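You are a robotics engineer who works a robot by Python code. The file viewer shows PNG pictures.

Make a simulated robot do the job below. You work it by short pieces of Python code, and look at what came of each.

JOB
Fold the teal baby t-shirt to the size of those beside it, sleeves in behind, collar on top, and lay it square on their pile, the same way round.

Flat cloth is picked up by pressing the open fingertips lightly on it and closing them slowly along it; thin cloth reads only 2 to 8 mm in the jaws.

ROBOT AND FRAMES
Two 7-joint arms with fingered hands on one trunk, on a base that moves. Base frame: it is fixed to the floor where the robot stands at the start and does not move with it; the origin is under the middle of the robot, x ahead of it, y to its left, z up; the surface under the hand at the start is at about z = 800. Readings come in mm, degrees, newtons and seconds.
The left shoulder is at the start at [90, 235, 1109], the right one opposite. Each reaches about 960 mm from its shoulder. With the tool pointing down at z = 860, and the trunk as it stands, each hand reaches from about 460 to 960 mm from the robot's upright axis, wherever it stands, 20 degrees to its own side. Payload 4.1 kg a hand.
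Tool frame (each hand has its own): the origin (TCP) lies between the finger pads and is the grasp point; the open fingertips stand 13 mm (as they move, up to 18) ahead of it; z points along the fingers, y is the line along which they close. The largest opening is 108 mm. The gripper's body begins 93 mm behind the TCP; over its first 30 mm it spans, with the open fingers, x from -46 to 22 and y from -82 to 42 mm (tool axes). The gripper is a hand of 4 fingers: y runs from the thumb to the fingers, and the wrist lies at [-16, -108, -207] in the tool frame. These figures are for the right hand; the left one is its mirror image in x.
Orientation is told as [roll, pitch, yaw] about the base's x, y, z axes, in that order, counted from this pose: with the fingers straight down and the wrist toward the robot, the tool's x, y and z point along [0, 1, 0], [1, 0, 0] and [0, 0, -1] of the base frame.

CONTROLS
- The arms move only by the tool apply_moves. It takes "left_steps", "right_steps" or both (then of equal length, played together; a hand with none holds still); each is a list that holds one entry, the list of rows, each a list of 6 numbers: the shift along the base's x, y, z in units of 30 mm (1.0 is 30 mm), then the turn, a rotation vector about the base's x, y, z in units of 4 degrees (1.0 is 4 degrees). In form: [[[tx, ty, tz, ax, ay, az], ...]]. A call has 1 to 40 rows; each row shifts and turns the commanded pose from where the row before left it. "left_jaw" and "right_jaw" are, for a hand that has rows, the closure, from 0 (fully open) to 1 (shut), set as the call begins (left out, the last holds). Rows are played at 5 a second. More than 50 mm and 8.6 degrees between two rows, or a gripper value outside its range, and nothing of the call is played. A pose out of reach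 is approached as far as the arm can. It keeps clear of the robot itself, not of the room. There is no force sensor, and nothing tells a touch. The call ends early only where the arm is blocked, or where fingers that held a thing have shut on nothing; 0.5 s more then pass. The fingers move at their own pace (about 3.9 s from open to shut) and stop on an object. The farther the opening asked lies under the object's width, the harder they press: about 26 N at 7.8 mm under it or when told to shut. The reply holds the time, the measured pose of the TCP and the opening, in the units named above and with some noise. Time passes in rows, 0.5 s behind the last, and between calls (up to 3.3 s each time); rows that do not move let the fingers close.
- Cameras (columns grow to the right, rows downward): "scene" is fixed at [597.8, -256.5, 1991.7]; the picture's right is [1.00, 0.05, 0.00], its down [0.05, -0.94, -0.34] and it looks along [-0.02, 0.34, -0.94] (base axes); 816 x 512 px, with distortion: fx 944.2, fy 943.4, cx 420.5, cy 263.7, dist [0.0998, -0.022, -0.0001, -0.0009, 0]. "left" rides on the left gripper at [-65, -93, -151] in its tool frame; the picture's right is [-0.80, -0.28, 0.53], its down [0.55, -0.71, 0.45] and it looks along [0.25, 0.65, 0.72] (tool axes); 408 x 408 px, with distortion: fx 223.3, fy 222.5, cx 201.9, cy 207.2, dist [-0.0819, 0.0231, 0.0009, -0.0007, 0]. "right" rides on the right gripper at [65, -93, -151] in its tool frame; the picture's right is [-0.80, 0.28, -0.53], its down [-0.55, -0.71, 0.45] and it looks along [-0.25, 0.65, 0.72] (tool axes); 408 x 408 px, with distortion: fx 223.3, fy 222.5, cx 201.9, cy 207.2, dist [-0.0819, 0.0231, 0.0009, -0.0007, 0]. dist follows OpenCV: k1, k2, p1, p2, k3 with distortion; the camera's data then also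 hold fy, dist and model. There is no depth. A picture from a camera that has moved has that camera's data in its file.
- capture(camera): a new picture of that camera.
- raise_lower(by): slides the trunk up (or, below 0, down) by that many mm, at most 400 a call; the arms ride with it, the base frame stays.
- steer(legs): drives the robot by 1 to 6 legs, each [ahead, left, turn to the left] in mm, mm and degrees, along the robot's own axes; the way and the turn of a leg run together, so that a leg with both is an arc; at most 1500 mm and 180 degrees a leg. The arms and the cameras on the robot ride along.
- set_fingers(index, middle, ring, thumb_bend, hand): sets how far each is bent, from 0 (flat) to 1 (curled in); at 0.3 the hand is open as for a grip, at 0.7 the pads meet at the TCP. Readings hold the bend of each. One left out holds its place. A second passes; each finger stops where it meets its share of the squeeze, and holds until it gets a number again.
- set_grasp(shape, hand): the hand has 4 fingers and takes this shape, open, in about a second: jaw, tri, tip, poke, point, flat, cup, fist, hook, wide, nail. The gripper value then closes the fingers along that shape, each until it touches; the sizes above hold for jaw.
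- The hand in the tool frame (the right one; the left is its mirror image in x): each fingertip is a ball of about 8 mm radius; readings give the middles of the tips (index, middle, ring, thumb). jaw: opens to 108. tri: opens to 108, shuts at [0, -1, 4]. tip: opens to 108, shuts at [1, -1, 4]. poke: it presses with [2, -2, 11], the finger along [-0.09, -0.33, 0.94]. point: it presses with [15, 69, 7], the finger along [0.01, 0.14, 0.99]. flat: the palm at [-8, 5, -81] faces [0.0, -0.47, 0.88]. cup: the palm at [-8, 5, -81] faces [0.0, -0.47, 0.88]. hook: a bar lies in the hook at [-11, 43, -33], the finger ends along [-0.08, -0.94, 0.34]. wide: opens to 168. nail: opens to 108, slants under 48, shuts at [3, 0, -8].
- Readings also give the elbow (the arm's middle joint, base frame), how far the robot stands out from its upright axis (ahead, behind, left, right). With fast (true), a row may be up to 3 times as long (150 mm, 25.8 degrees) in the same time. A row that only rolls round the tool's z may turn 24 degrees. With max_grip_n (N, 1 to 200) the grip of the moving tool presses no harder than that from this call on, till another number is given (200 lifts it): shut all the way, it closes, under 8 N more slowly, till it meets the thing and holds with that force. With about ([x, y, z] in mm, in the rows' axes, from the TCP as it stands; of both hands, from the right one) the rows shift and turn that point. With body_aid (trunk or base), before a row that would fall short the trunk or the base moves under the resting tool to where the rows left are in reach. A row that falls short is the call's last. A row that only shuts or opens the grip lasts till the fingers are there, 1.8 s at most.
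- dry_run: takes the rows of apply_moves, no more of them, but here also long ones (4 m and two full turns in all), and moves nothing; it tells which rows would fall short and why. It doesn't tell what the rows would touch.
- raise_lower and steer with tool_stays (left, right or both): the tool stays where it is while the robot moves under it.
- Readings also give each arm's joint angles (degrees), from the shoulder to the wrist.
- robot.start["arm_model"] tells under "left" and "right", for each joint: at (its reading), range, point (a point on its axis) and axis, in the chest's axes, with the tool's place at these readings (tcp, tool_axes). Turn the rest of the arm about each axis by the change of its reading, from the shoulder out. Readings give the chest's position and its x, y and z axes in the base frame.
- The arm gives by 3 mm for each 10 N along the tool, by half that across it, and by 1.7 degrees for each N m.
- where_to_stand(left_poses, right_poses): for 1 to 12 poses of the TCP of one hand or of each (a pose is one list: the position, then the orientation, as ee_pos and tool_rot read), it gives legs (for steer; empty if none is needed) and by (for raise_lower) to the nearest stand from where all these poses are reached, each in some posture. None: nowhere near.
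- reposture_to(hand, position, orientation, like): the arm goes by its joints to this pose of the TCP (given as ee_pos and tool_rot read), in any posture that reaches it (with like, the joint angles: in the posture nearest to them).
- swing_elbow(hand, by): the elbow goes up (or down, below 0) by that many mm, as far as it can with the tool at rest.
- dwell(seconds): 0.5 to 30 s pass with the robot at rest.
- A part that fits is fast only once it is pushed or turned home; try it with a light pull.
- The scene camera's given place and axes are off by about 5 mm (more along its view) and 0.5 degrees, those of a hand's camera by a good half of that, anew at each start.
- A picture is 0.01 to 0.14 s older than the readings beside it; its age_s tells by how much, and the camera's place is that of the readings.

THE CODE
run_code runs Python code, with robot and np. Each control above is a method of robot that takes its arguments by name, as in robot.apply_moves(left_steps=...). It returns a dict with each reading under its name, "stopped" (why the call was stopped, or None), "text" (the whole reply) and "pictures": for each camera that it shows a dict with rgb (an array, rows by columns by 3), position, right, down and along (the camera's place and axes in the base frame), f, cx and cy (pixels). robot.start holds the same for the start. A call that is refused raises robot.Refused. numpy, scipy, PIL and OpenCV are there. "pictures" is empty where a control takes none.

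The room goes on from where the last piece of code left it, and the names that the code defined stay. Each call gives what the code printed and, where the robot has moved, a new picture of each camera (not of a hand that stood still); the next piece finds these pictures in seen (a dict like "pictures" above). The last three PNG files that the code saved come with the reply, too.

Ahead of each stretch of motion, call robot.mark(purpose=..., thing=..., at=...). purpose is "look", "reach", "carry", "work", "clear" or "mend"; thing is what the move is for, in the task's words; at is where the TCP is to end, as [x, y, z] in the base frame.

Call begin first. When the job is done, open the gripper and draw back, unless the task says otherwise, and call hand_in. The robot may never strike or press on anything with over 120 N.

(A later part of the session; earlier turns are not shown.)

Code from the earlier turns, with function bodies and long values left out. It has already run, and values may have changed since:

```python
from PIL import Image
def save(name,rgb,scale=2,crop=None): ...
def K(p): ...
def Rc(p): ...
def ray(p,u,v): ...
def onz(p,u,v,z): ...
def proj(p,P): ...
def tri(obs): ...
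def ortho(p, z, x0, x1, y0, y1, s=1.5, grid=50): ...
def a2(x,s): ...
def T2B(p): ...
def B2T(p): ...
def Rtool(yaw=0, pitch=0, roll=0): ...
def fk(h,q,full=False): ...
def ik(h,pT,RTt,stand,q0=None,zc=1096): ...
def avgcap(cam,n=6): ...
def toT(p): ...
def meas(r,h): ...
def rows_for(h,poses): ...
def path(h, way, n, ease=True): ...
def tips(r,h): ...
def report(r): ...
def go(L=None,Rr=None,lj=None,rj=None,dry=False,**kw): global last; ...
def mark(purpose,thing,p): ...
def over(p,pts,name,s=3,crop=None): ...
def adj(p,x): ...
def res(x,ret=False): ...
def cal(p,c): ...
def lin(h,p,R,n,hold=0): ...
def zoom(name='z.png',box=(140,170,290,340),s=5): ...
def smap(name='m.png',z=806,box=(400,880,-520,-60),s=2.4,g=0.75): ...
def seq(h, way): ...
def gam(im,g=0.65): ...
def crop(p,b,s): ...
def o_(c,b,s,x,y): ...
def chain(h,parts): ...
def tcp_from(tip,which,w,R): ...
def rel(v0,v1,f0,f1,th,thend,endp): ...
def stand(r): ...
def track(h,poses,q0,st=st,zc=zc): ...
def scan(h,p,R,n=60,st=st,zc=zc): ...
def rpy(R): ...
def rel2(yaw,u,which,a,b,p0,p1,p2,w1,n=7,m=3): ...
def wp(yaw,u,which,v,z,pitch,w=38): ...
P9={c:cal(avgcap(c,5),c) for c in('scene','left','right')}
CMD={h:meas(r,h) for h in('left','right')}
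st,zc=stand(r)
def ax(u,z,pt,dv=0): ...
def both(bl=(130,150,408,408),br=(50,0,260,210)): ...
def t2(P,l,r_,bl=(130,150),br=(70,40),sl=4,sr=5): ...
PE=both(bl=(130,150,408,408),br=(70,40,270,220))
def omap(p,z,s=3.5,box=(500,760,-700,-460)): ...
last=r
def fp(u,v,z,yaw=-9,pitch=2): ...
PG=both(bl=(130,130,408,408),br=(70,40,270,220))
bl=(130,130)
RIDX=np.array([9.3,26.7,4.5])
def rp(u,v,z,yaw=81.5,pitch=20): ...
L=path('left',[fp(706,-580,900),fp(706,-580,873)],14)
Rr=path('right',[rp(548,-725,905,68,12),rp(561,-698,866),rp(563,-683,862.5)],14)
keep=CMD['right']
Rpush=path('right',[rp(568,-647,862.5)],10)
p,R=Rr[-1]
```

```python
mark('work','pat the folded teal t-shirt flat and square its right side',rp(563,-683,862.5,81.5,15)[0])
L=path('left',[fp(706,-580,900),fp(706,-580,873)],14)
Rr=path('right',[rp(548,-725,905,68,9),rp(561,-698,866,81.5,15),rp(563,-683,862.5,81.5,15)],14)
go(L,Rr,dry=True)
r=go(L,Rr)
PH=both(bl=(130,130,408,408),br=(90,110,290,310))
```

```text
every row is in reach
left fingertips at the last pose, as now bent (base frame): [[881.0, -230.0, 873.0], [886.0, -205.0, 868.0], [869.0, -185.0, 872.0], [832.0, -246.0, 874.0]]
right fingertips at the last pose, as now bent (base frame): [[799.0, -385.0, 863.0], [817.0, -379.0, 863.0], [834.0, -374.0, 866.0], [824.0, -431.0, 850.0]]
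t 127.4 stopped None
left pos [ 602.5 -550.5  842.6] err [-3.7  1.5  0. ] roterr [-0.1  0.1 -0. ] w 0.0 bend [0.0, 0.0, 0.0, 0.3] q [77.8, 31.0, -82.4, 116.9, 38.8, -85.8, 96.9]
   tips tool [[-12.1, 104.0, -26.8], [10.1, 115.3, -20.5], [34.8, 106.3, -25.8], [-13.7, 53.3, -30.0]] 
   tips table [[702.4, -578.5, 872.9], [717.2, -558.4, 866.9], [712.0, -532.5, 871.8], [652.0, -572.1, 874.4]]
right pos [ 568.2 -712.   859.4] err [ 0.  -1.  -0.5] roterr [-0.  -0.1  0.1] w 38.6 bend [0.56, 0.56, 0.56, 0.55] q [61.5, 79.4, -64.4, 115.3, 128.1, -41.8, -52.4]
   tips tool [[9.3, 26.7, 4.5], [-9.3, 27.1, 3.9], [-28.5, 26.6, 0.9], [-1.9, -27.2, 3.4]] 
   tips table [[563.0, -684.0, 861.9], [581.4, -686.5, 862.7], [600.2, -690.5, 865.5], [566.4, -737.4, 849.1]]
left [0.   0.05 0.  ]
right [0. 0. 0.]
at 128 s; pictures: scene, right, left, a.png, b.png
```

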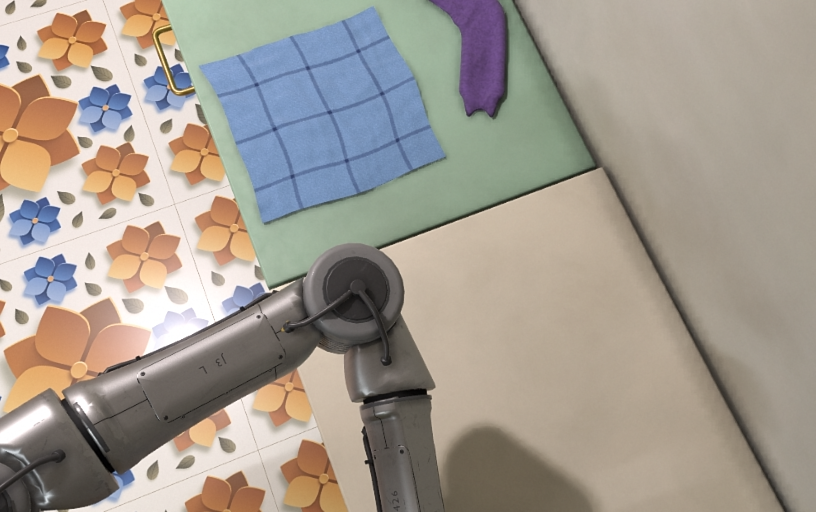

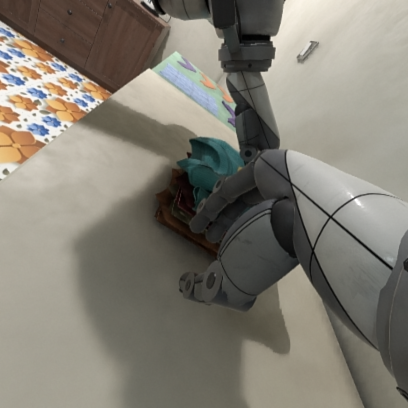

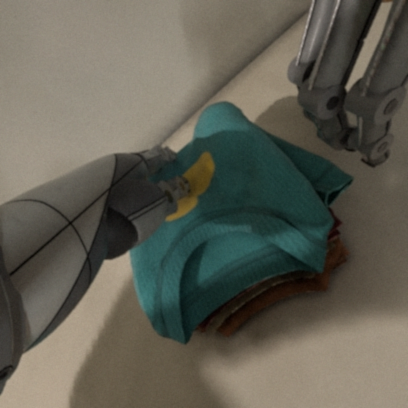

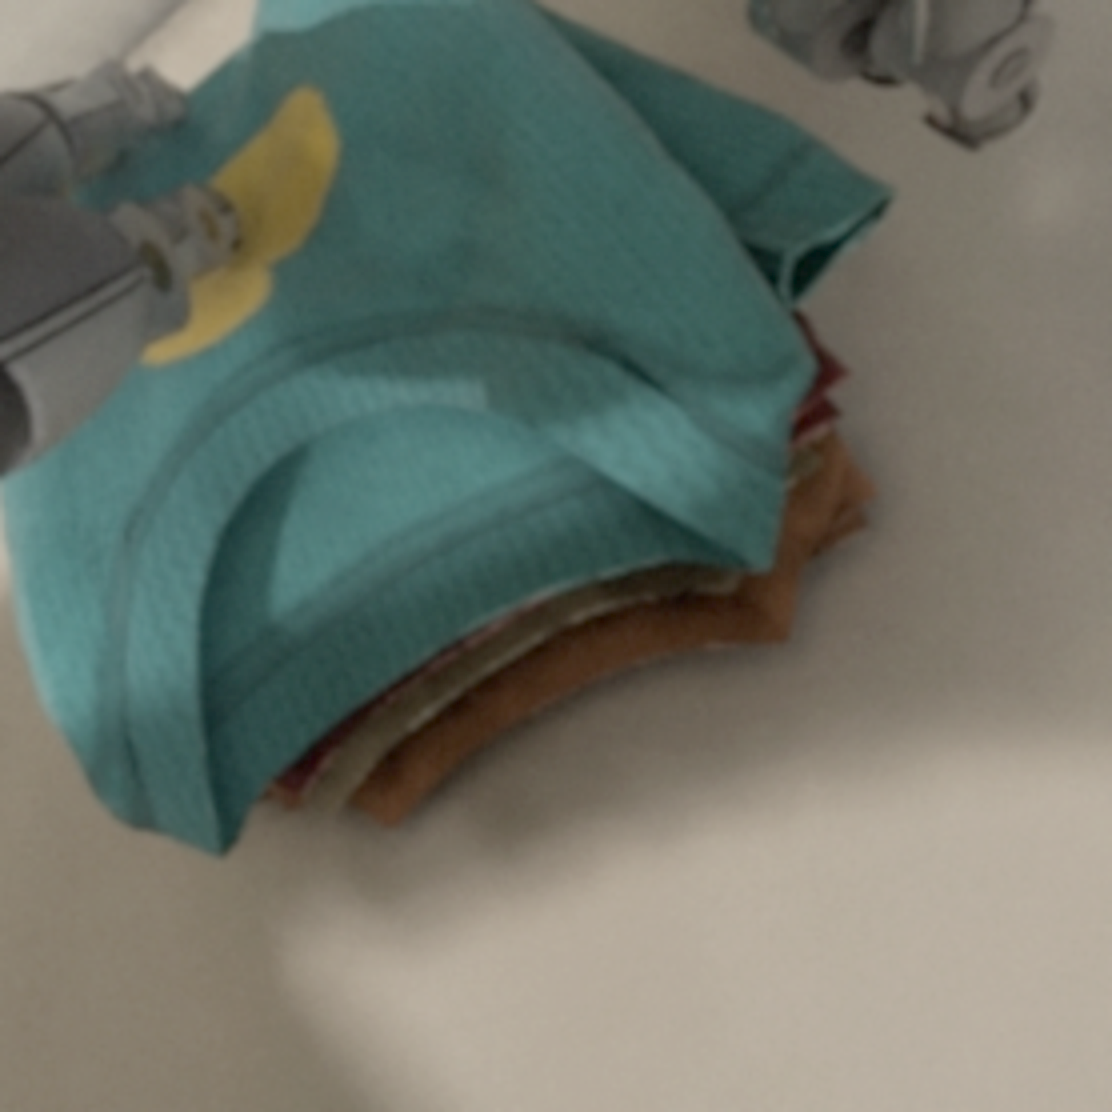

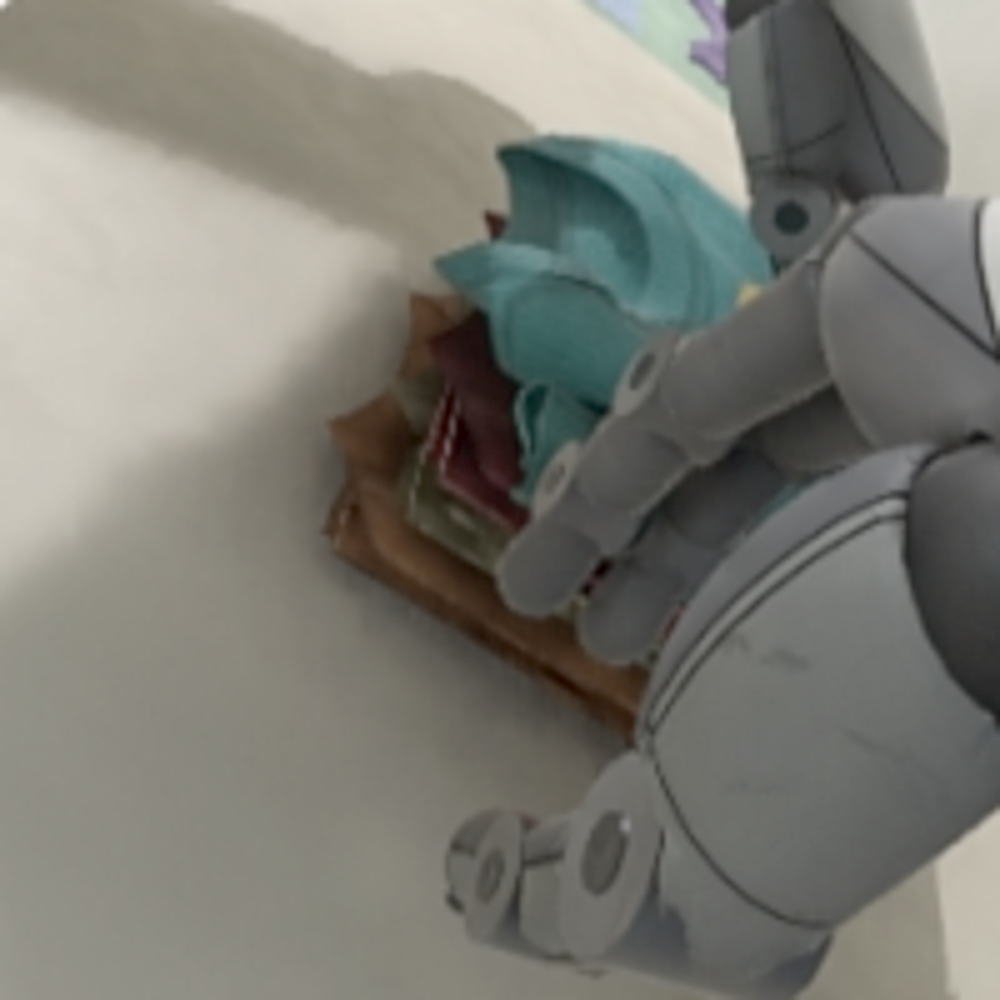

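```python
mark('work','square the right side of the folded teal t-shirt',rp(568,-646,862,81.5,15)[0])
Rr=path('right',[rp(568,-646,862,81.5,15)],10)
r=go(None,Rr)
PI=both(bl=(130,80,408,358),br=(90,110,290,310))
```

```text
t 130.1 stopped None
left pos [ 602.9 -550.5  842.8] err [-3.3  1.4  0.2] roterr [-0.1  0.1 -0. ] w 0.0 bend [0.0, 0.0, 0.0, 0.3] q [77.9, 31.0, -82.3, 116.9, 38.8, -85.8, 96.9]
   tips tool [[-12.1, 104.0, -26.8], [10.1, 115.3, -20.5], [34.8, 106.3, -25.8], [-13.7, 53.3, -30.0]] 
   tips table [[702.8, -578.6, 873.1], [717.6, -558.5, 867.1], [712.4, -532.6, 872.0], [652.4, -572.2, 874.6]]
right pos [ 573.4 -674.7  859. ] err [ 0.1 -0.7 -0.4] roterr [-0.  -0.1 -0. ] w 38.6 bend [0.56, 0.56, 0.56, 0.55] q [63.9, 75.8, -66.6, 117.1, 122.3, -38.7, -45.2]
   tips tool [[9.3, 26.7, 4.5], [-9.9, 25.9, 4.3], [-28.5, 26.6, 0.9], [-1.9, -27.2, 3.4]] 
   tips table [[568.2, -646.7, 861.5], [587.0, -650.3, 861.6], [605.4, -653.3, 865.1], [571.5, -700.1, 848.7]]
left [0. 0. 0.]
right [0. 0. 0.]
at 130 s; pictures: scene, right, a.png, b.png
```

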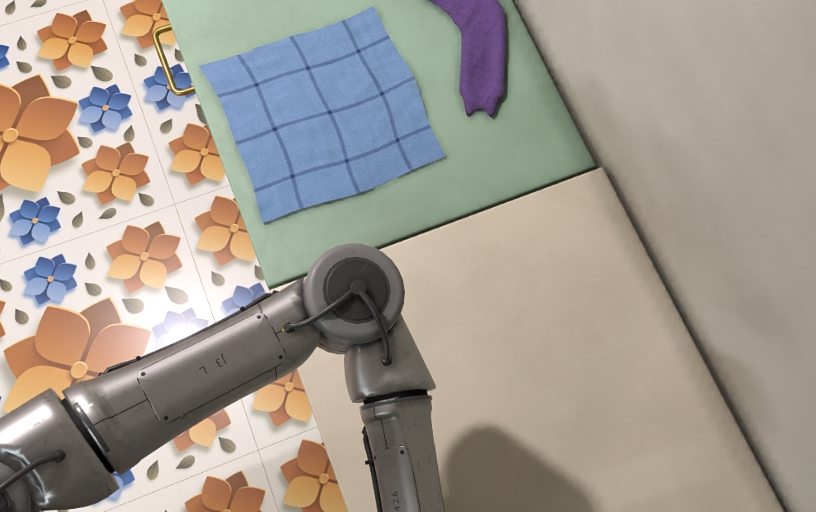

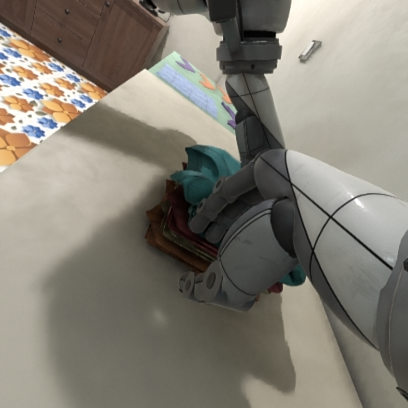

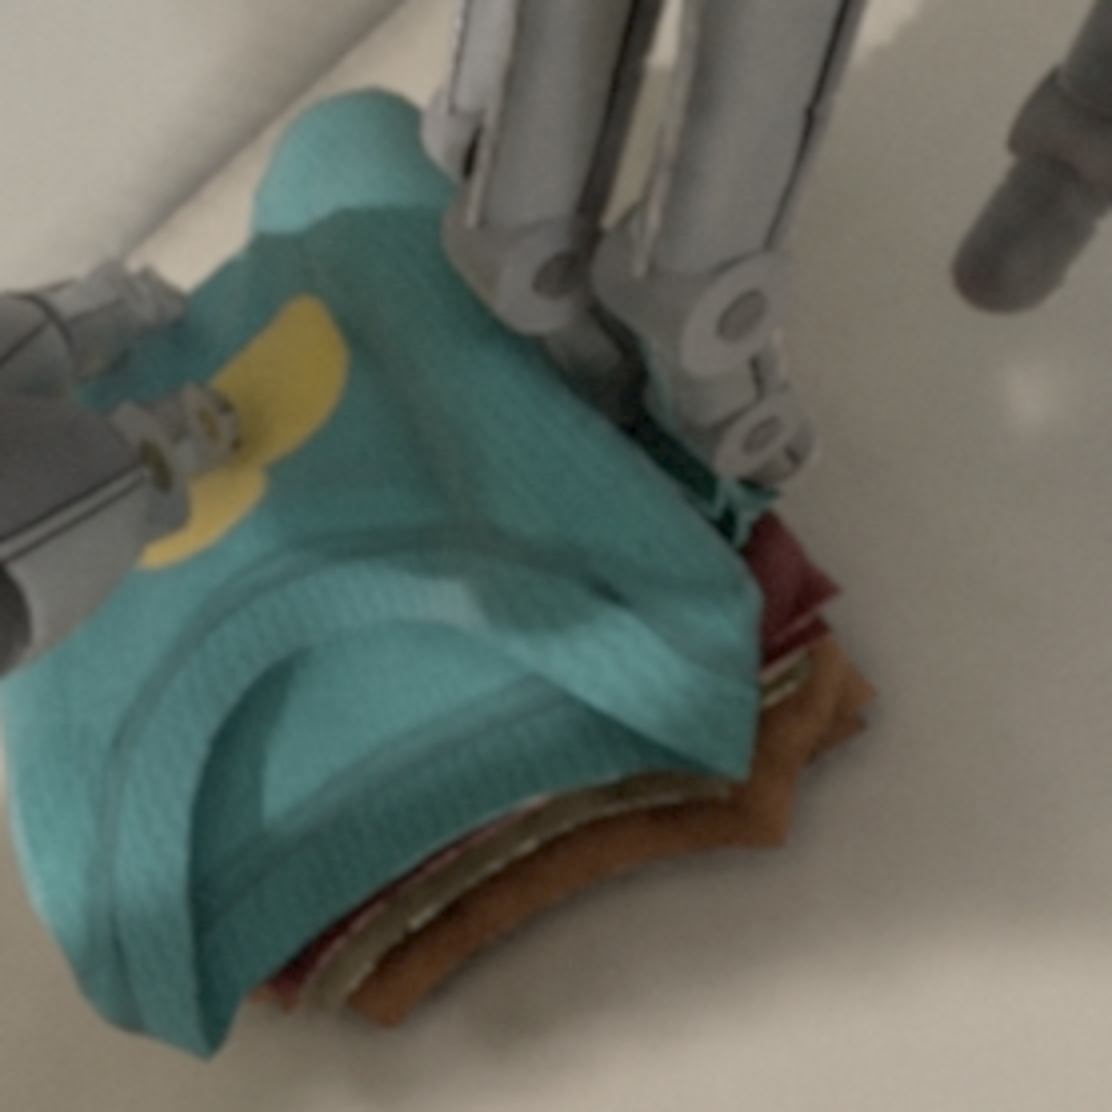

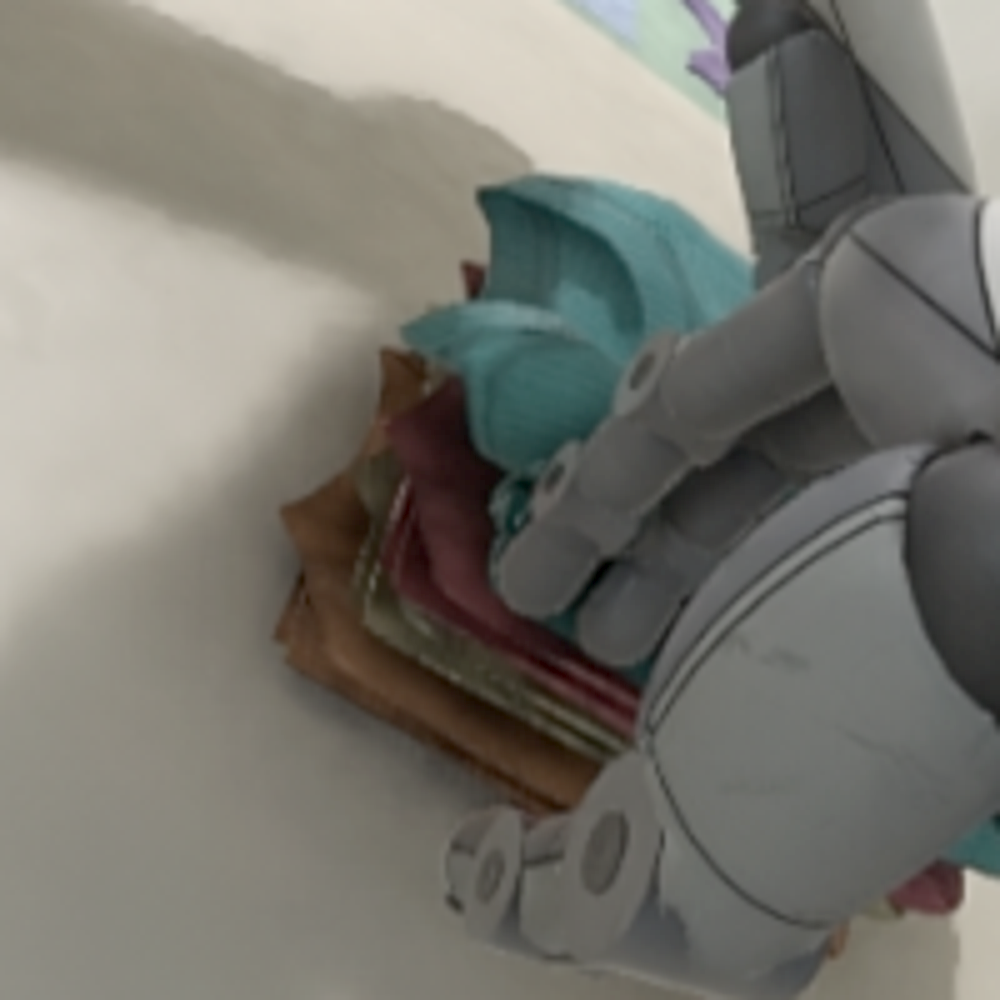

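```python
mark('clear','folded teal t-shirt',(499,-795,960))
Rr=path('right',[rp(566,-660,867,81.5,15),rp(558,-700,885,76,11),((499,-795,960),Rtool(45,0))],16)
L=path('left',[fp(706,-580,900),fp(690,-574,928),fp(655,-562,930)],16)
go(L,Rr,dry=True)
r=go(L,Rr)
PJ=both(bl=(130,100,408,378),br=(70,40,270,220))
Image.fromarray(omap(PJ['left'],872)).save('c.png')
```

```text
every row is in reach
left fingertips at the last pose, as now bent (base frame): [[827.0, -235.0, 930.0], [832.0, -210.0, 925.0], [816.0, -190.0, 929.0], [778.0, -251.0, 932.0]]
right fingertips at the last pose, as now bent (base frame): [[787.0, -486.0, 956.0], [805.0, -492.0, 956.0], [822.0, -497.0, 959.0], [779.0, -539.0, 957.0]]
t 133.8 stopped None
left pos [ 551.8 -532.1  900.3] err [-3.4  1.8  0.7] roterr [-0.2  0.1 -0. ] w 0.0 bend [0.0, 0.0, 0.0, 0.3] q [81.0, 34.8, -77.7, 129.1, 44.9, -94.2, 100.9]
   tips tool [[-12.1, 104.0, -26.8], [10.1, 115.3, -20.5], [34.8, 106.3, -25.8], [-13.7, 53.3, -30.0]] 
   tips table [[651.7, -560.1, 930.6], [666.5, -540.0, 924.6], [661.3, -514.1, 929.5], [601.3, -553.7, 932.1]]
right pos [ 498.9 -795.6  959.7] err [-0.1 -0.6 -0.3] roterr [ 0.1 -0.4  0.1] w 38.6 bend [0.56, 0.56, 0.56, 0.55] q [73.6, 103.4, -70.5, 140.3, 94.3, -42.1, 11.8]
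   tips tool [[9.3, 26.7, 4.5], [-10.3, 27.1, 4.6], [-28.5, 26.6, 0.9], [-1.9, -27.2, 3.4]] 
   tips table [[511.2, -770.1, 955.3], [525.3, -783.7, 955.3], [537.8, -796.9, 959.0], [481.0, -816.2, 956.2]]
left [0. 0. 0.]
right [0. 0. 0.]
at 134 s; pictures: scene, right, left, a.png, b.png, c.png
```

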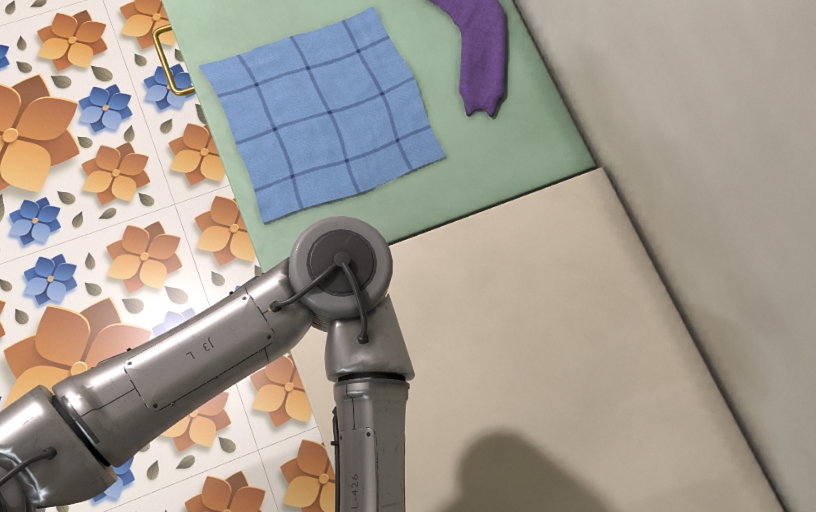

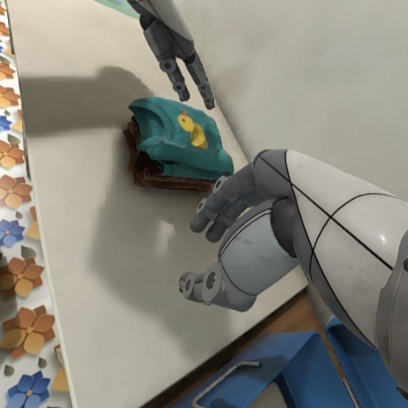

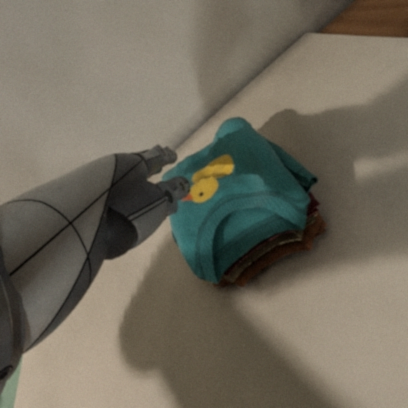

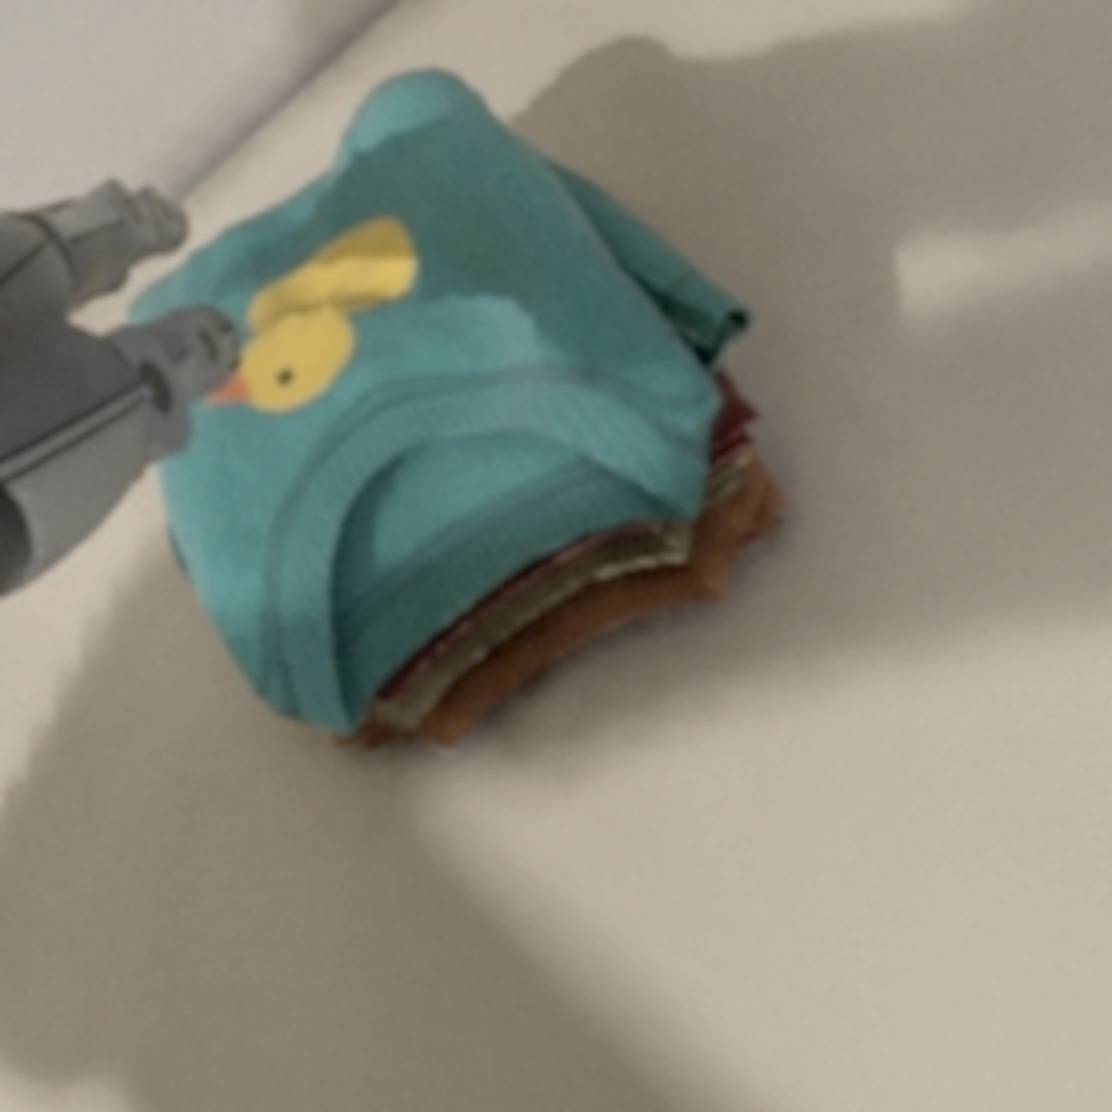

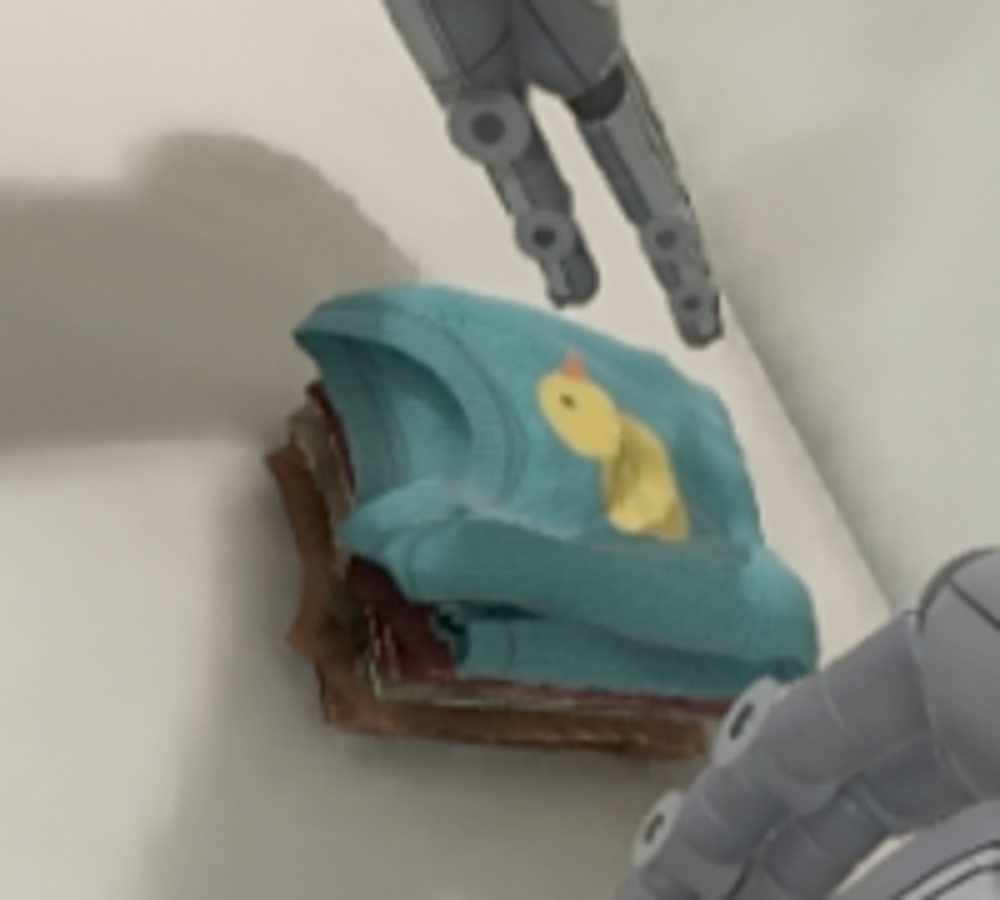

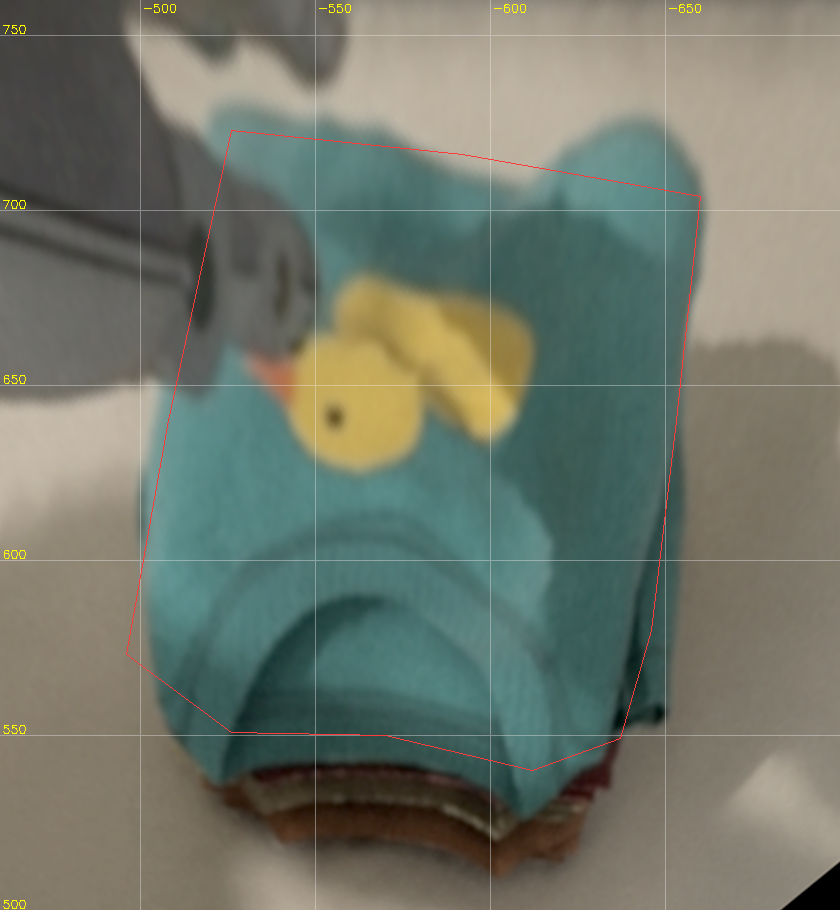

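```python
mark('work','pat the folded teal t-shirt flat',fp(622,-628,876)[0])
L=chain('left',[([fp(630,-561,908),fp(628,-561,875)],8,True)]); L+=[L[-1]]*2
keep=CMD['left']; CMD['left']=L[-1]
L+=path('left',[fp(628,-563,905),fp(624,-596,920),fp(620,-629,905),fp(620,-630,875)],16); L+=[L[-1]]*2
CMD['left']=L[-1]
L+=path('left',[fp(620,-630,905),fp(665,-628,940),fp(700,-625,955)],11); CMD['left']=keep
print(len(L)); go(L,None,dry=True)
r=go(L,None)
PK=both(bl=(130,100,408,378),br=(70,40,270,220))
Image.fromarray(omap(PK['left'],872)).save('c.png')
```

```text
39
every row is in reach
left fingertips at the last pose, as now bent (base frame): [[894.0, -274.0, 955.0], [899.0, -249.0, 949.0], [884.0, -228.0, 954.0], [846.0, -290.0, 956.0]]
t 142.1 stopped None
left pos [ 597.1 -595.4  924.8] err [-3.   1.6  0.2] roterr [-0.1  0.2 -0. ] w 0.0 bend [0.0, 0.0, 0.0, 0.3] q [86.0, 26.7, -75.5, 114.6, 48.9, -91.5, 95.9]
   tips tool [[-12.1, 104.0, -26.8], [11.3, 114.4, -20.5], [34.8, 106.3, -25.8], [-13.7, 53.3, -30.0]] 
   tips table [[697.1, -623.4, 954.9], [711.2, -602.0, 948.9], [706.7, -577.5, 953.9], [646.7, -617.0, 956.5]]
right pos [ 499.1 -795.7  959.4] err [ 0.1 -0.7 -0.6] roterr [ 0.1 -0.4  0.1] w 38.6 bend [0.56, 0.56, 0.56, 0.55] q [73.8, 103.4, -70.4, 140.3, 94.6, -42.3, 11.7]
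   tips tool [[9.3, 26.7, 4.5], [-10.3, 27.1, 4.6], [-28.5, 26.6, 0.9], [-1.9, -27.2, 3.4]] 
   tips table [[511.3, -770.2, 955.0], [525.5, -783.8, 955.0], [538.0, -797.0, 958.7], [481.2, -816.3, 955.9]]
left [0. 0. 0.]
right [0. 0. 0.]
at 142 s; pictures: scene, left, a.png, b.png, c.png
```

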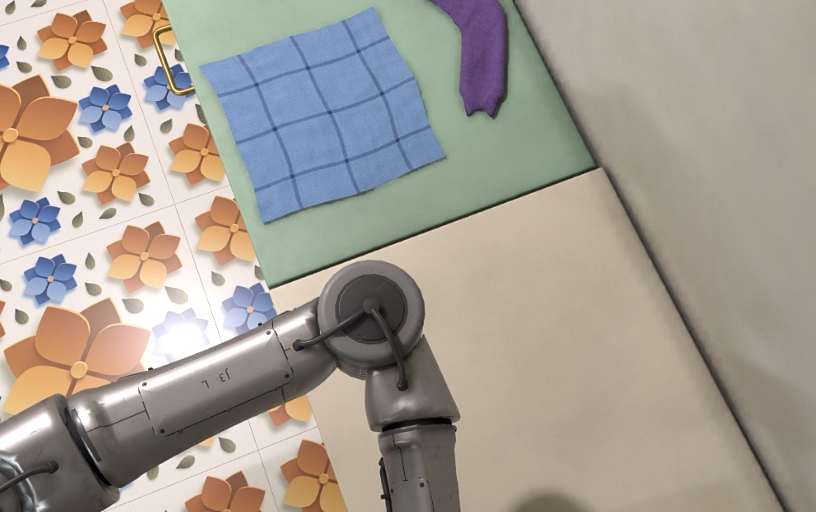

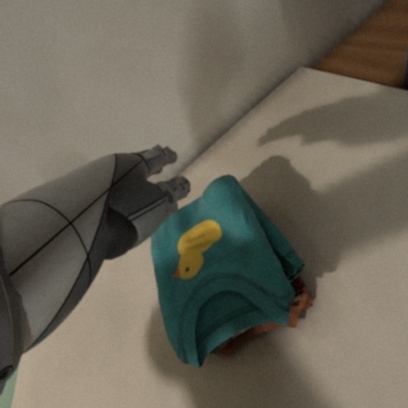

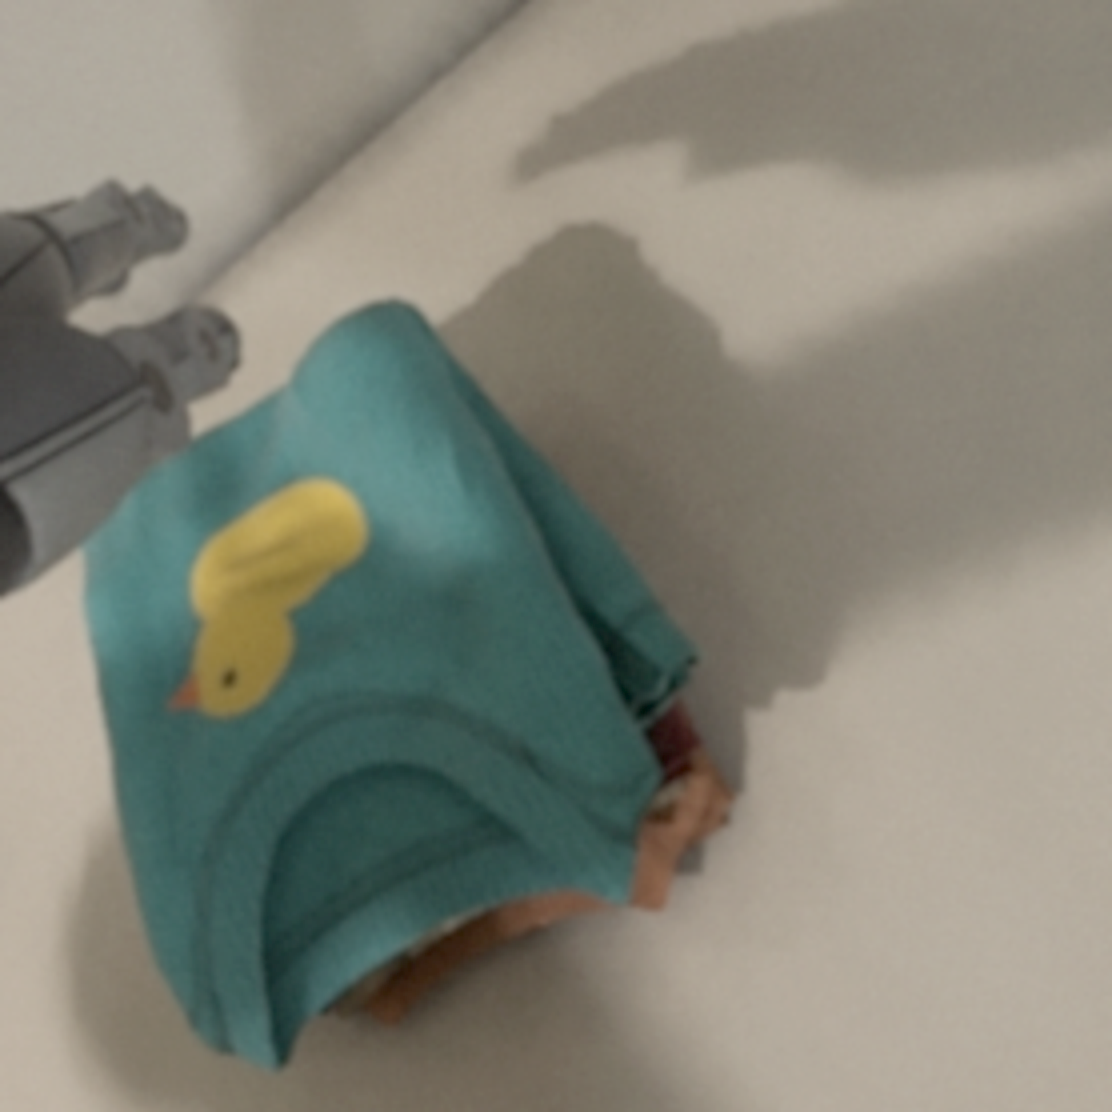

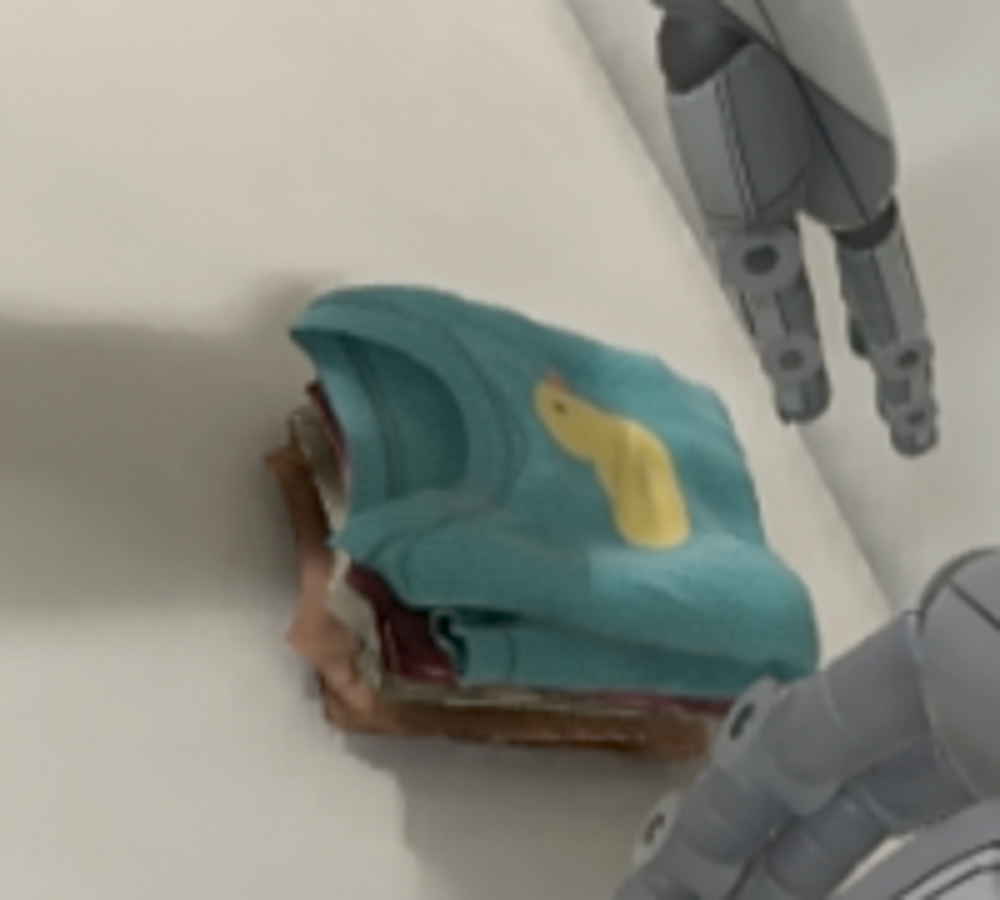

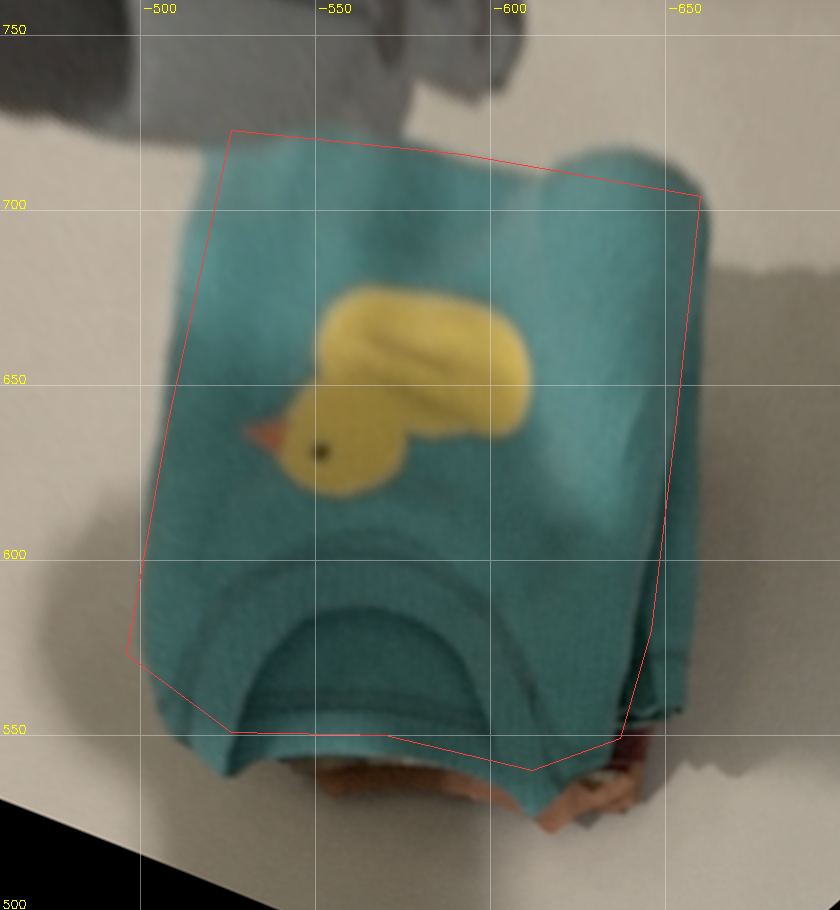

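```python
bl=(130,100)
for n,l,r_ in [('eye',(229,678),(559,408)),('beak',(168,708),(552,368)),('hem stitch R',(655,605),(514,678)),('hem corner R',(696,660),(463,678)),('neck R',(630,903),(331,541)),('neck L',(282,1066),(289,331)),('shoulder R',(660,775),(405,603))]:
    print(n,t2(PK,l,r_,bl=bl))
mark('clear','folded teal t-shirt',(545,-380,985))
L=path('left',[((580,-510,965),Rtool(-25,2)),((545,-380,985),Rtool(-50,0))],14)
go(L,None,dry=True)
r=go(L,None)
PL=both(bl=(170,120,370,320),br=(70,40,270,220))
Image.fromarray(crop(PL['left'],(190,140,340,290),7)).save('a.png')
Image.fromarray(omap(PL['left'],868)).save('c.png')
```

```text
eye (array([ 626.2, -554.7,  878.5]), [0.2, 0.2])
beak (array([ 632.8, -532.2,  876.8]), [0.0, 0.0])
hem stitch R (array([ 577.6, -656.5,  860. ]), [0.6, 0.6])
hem corner R (array([ 561.5, -655. ,  858. ]), [0.1, 0.1])
neck R (array([ 527.4, -612.1,  867. ]), [0.5, 0.5])
neck L (array([ 541. , -518.5,  860.9]), [0.0, 0.0])
shoulder R (array([ 544.7, -633.1,  866.1]), [0.9, 0.9])
every row is in reach
left fingertips at the last pose, as now bent (base frame): [[740.0, -172.0, 1012.0], [759.0, -155.0, 1006.0], [762.0, -130.0, 1011.0], [693.0, -152.0, 1015.0]]
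t 145.2 stopped None
left pos [ 541.6 -378.6  985.5] err [-3.4  1.4  0.5] roterr [-0.4 -0.1 -0.3] w 0.0 bend [0.0, 0.0, 0.0, 0.3] q [77.0, 70.0, -61.1, 136.7, 77.5, -60.5, 39.4]
   tips tool [[-12.1, 104.0, -26.8], [10.8, 113.7, -21.4], [34.8, 106.3, -25.8], [-13.7, 53.3, -30.0]] 
   tips table [[598.6, -466.1, 1013.1], [622.5, -459.0, 1007.7], [636.2, -437.9, 1011.9], [565.0, -428.1, 1015.9]]
right pos [ 498.9 -795.1  959.6] err [-0.1 -0.1 -0.4] roterr [ 0.1 -0.4  0.1] w 38.6 bend [0.56, 0.56, 0.56, 0.55] q [73.6, 103.4, -70.5, 140.1, 94.5, -42.1, 11.5]
   tips tool [[9.3, 26.7, 4.5], [-10.3, 27.1, 4.6], [-28.5, 26.6, 0.9], [-1.9, -27.2, 3.4]] 
   tips table [[511.2, -769.6, 955.2], [525.4, -783.2, 955.2], [537.9, -796.4, 958.9], [481.1, -815.7, 956.1]]
left [0. 0. 0.]
right [0. 0. 0.]
at 145 s; pictures: scene, left, b.png, a.png, c.png
```

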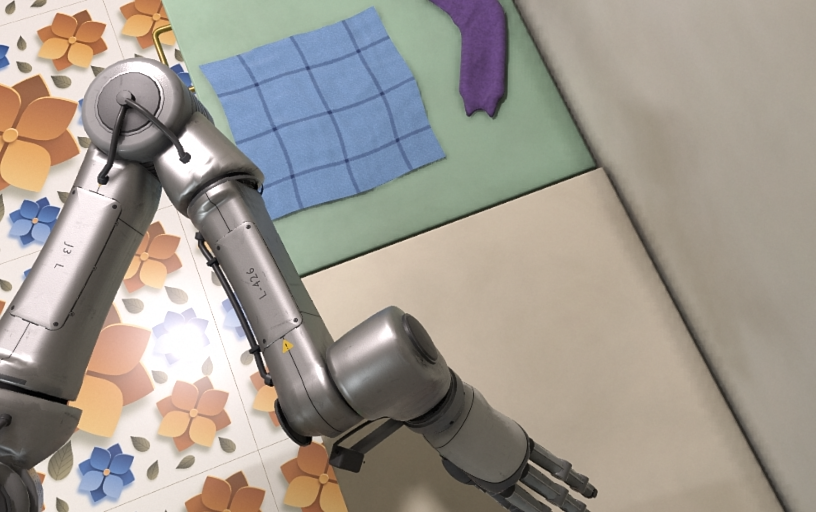

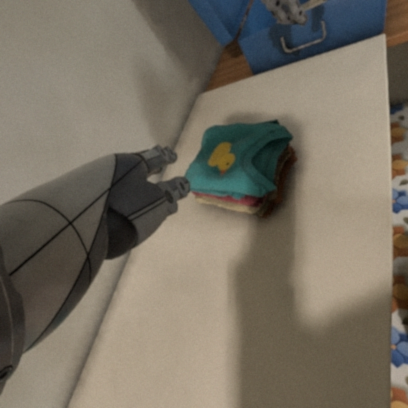

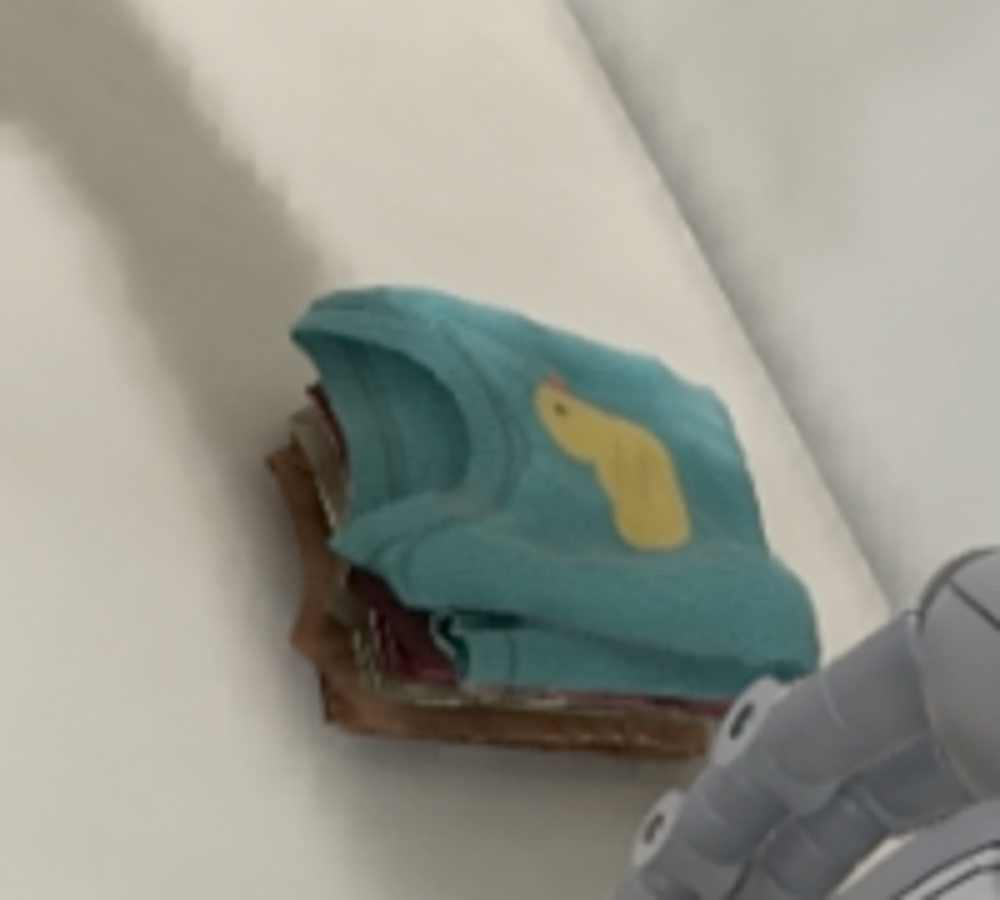

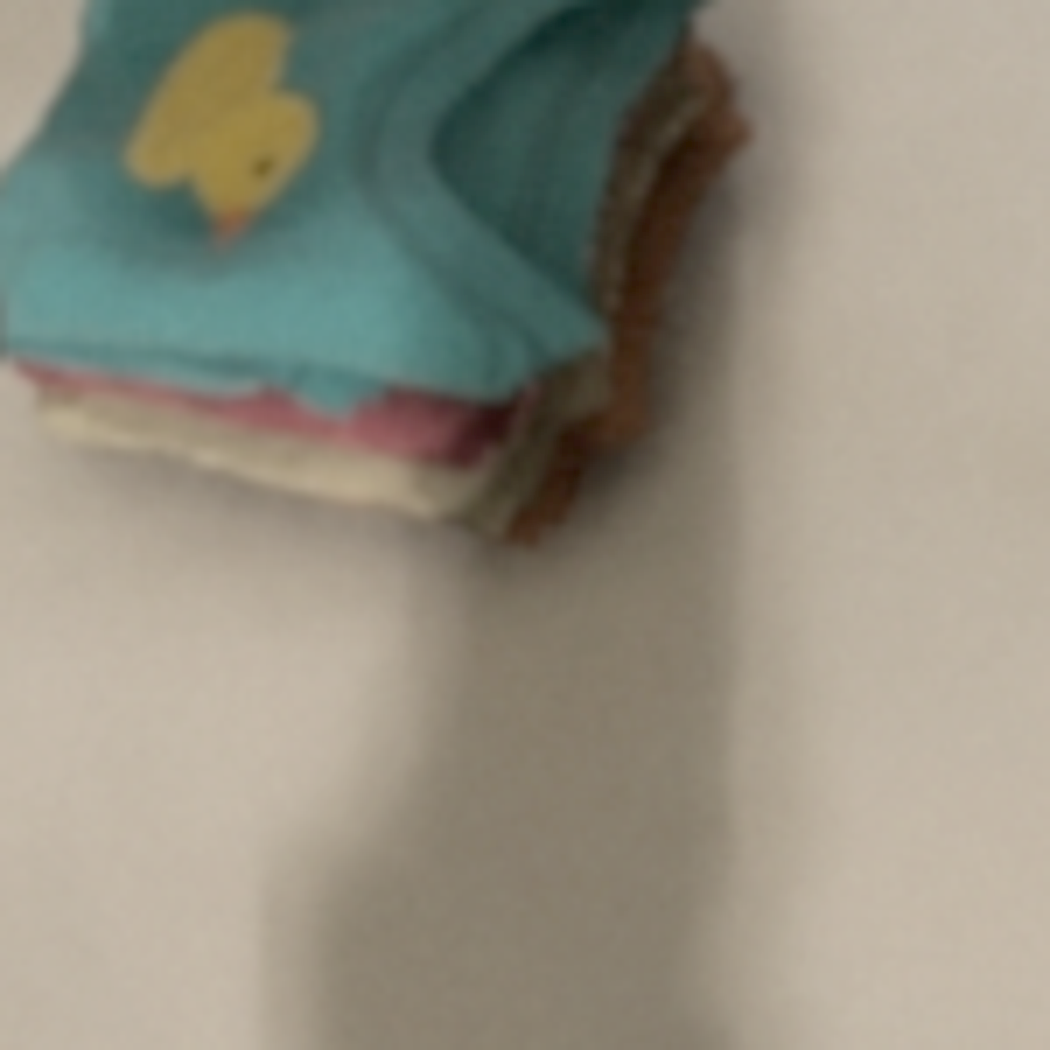

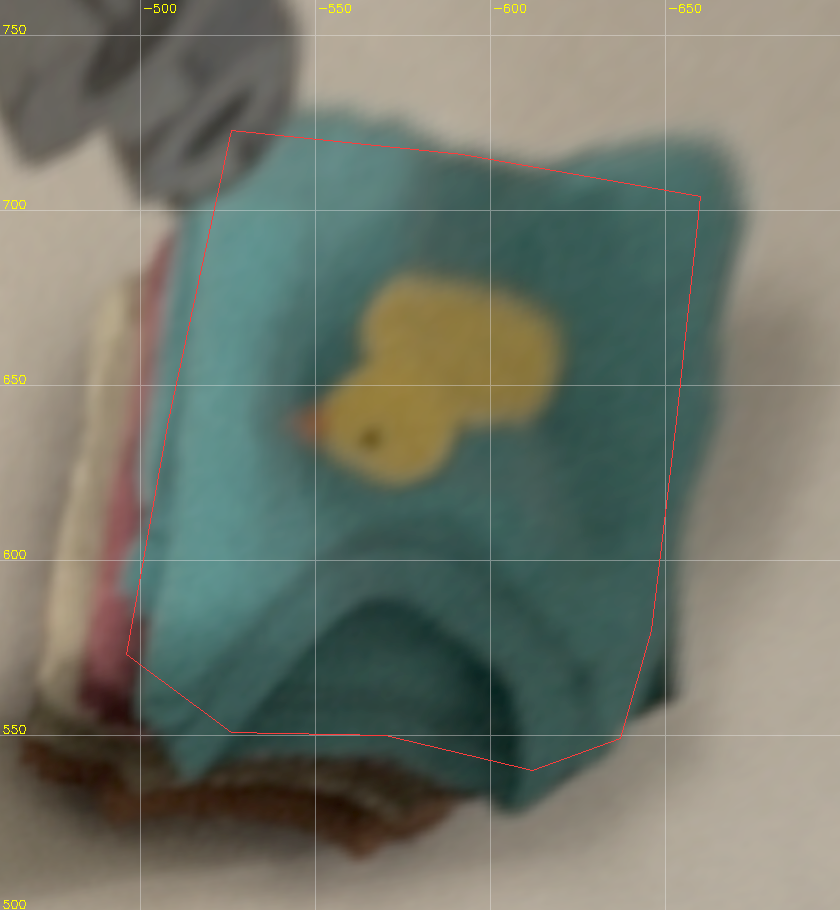

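```python
from PIL import Image
for c in ('scene','left','right'):
    r=robot.capture(camera=c)
    im=Image.fromarray(r['pictures'][c]['rgb'])
    im=im.resize((im.width*2,im.height*2),Image.LANCZOS)
    im.save(f'fin_{c}.png')
print(r['text'])
```

```text
taken
at 145 s; pictures: fin_scene.png, fin_left.png, fin_right.png
```

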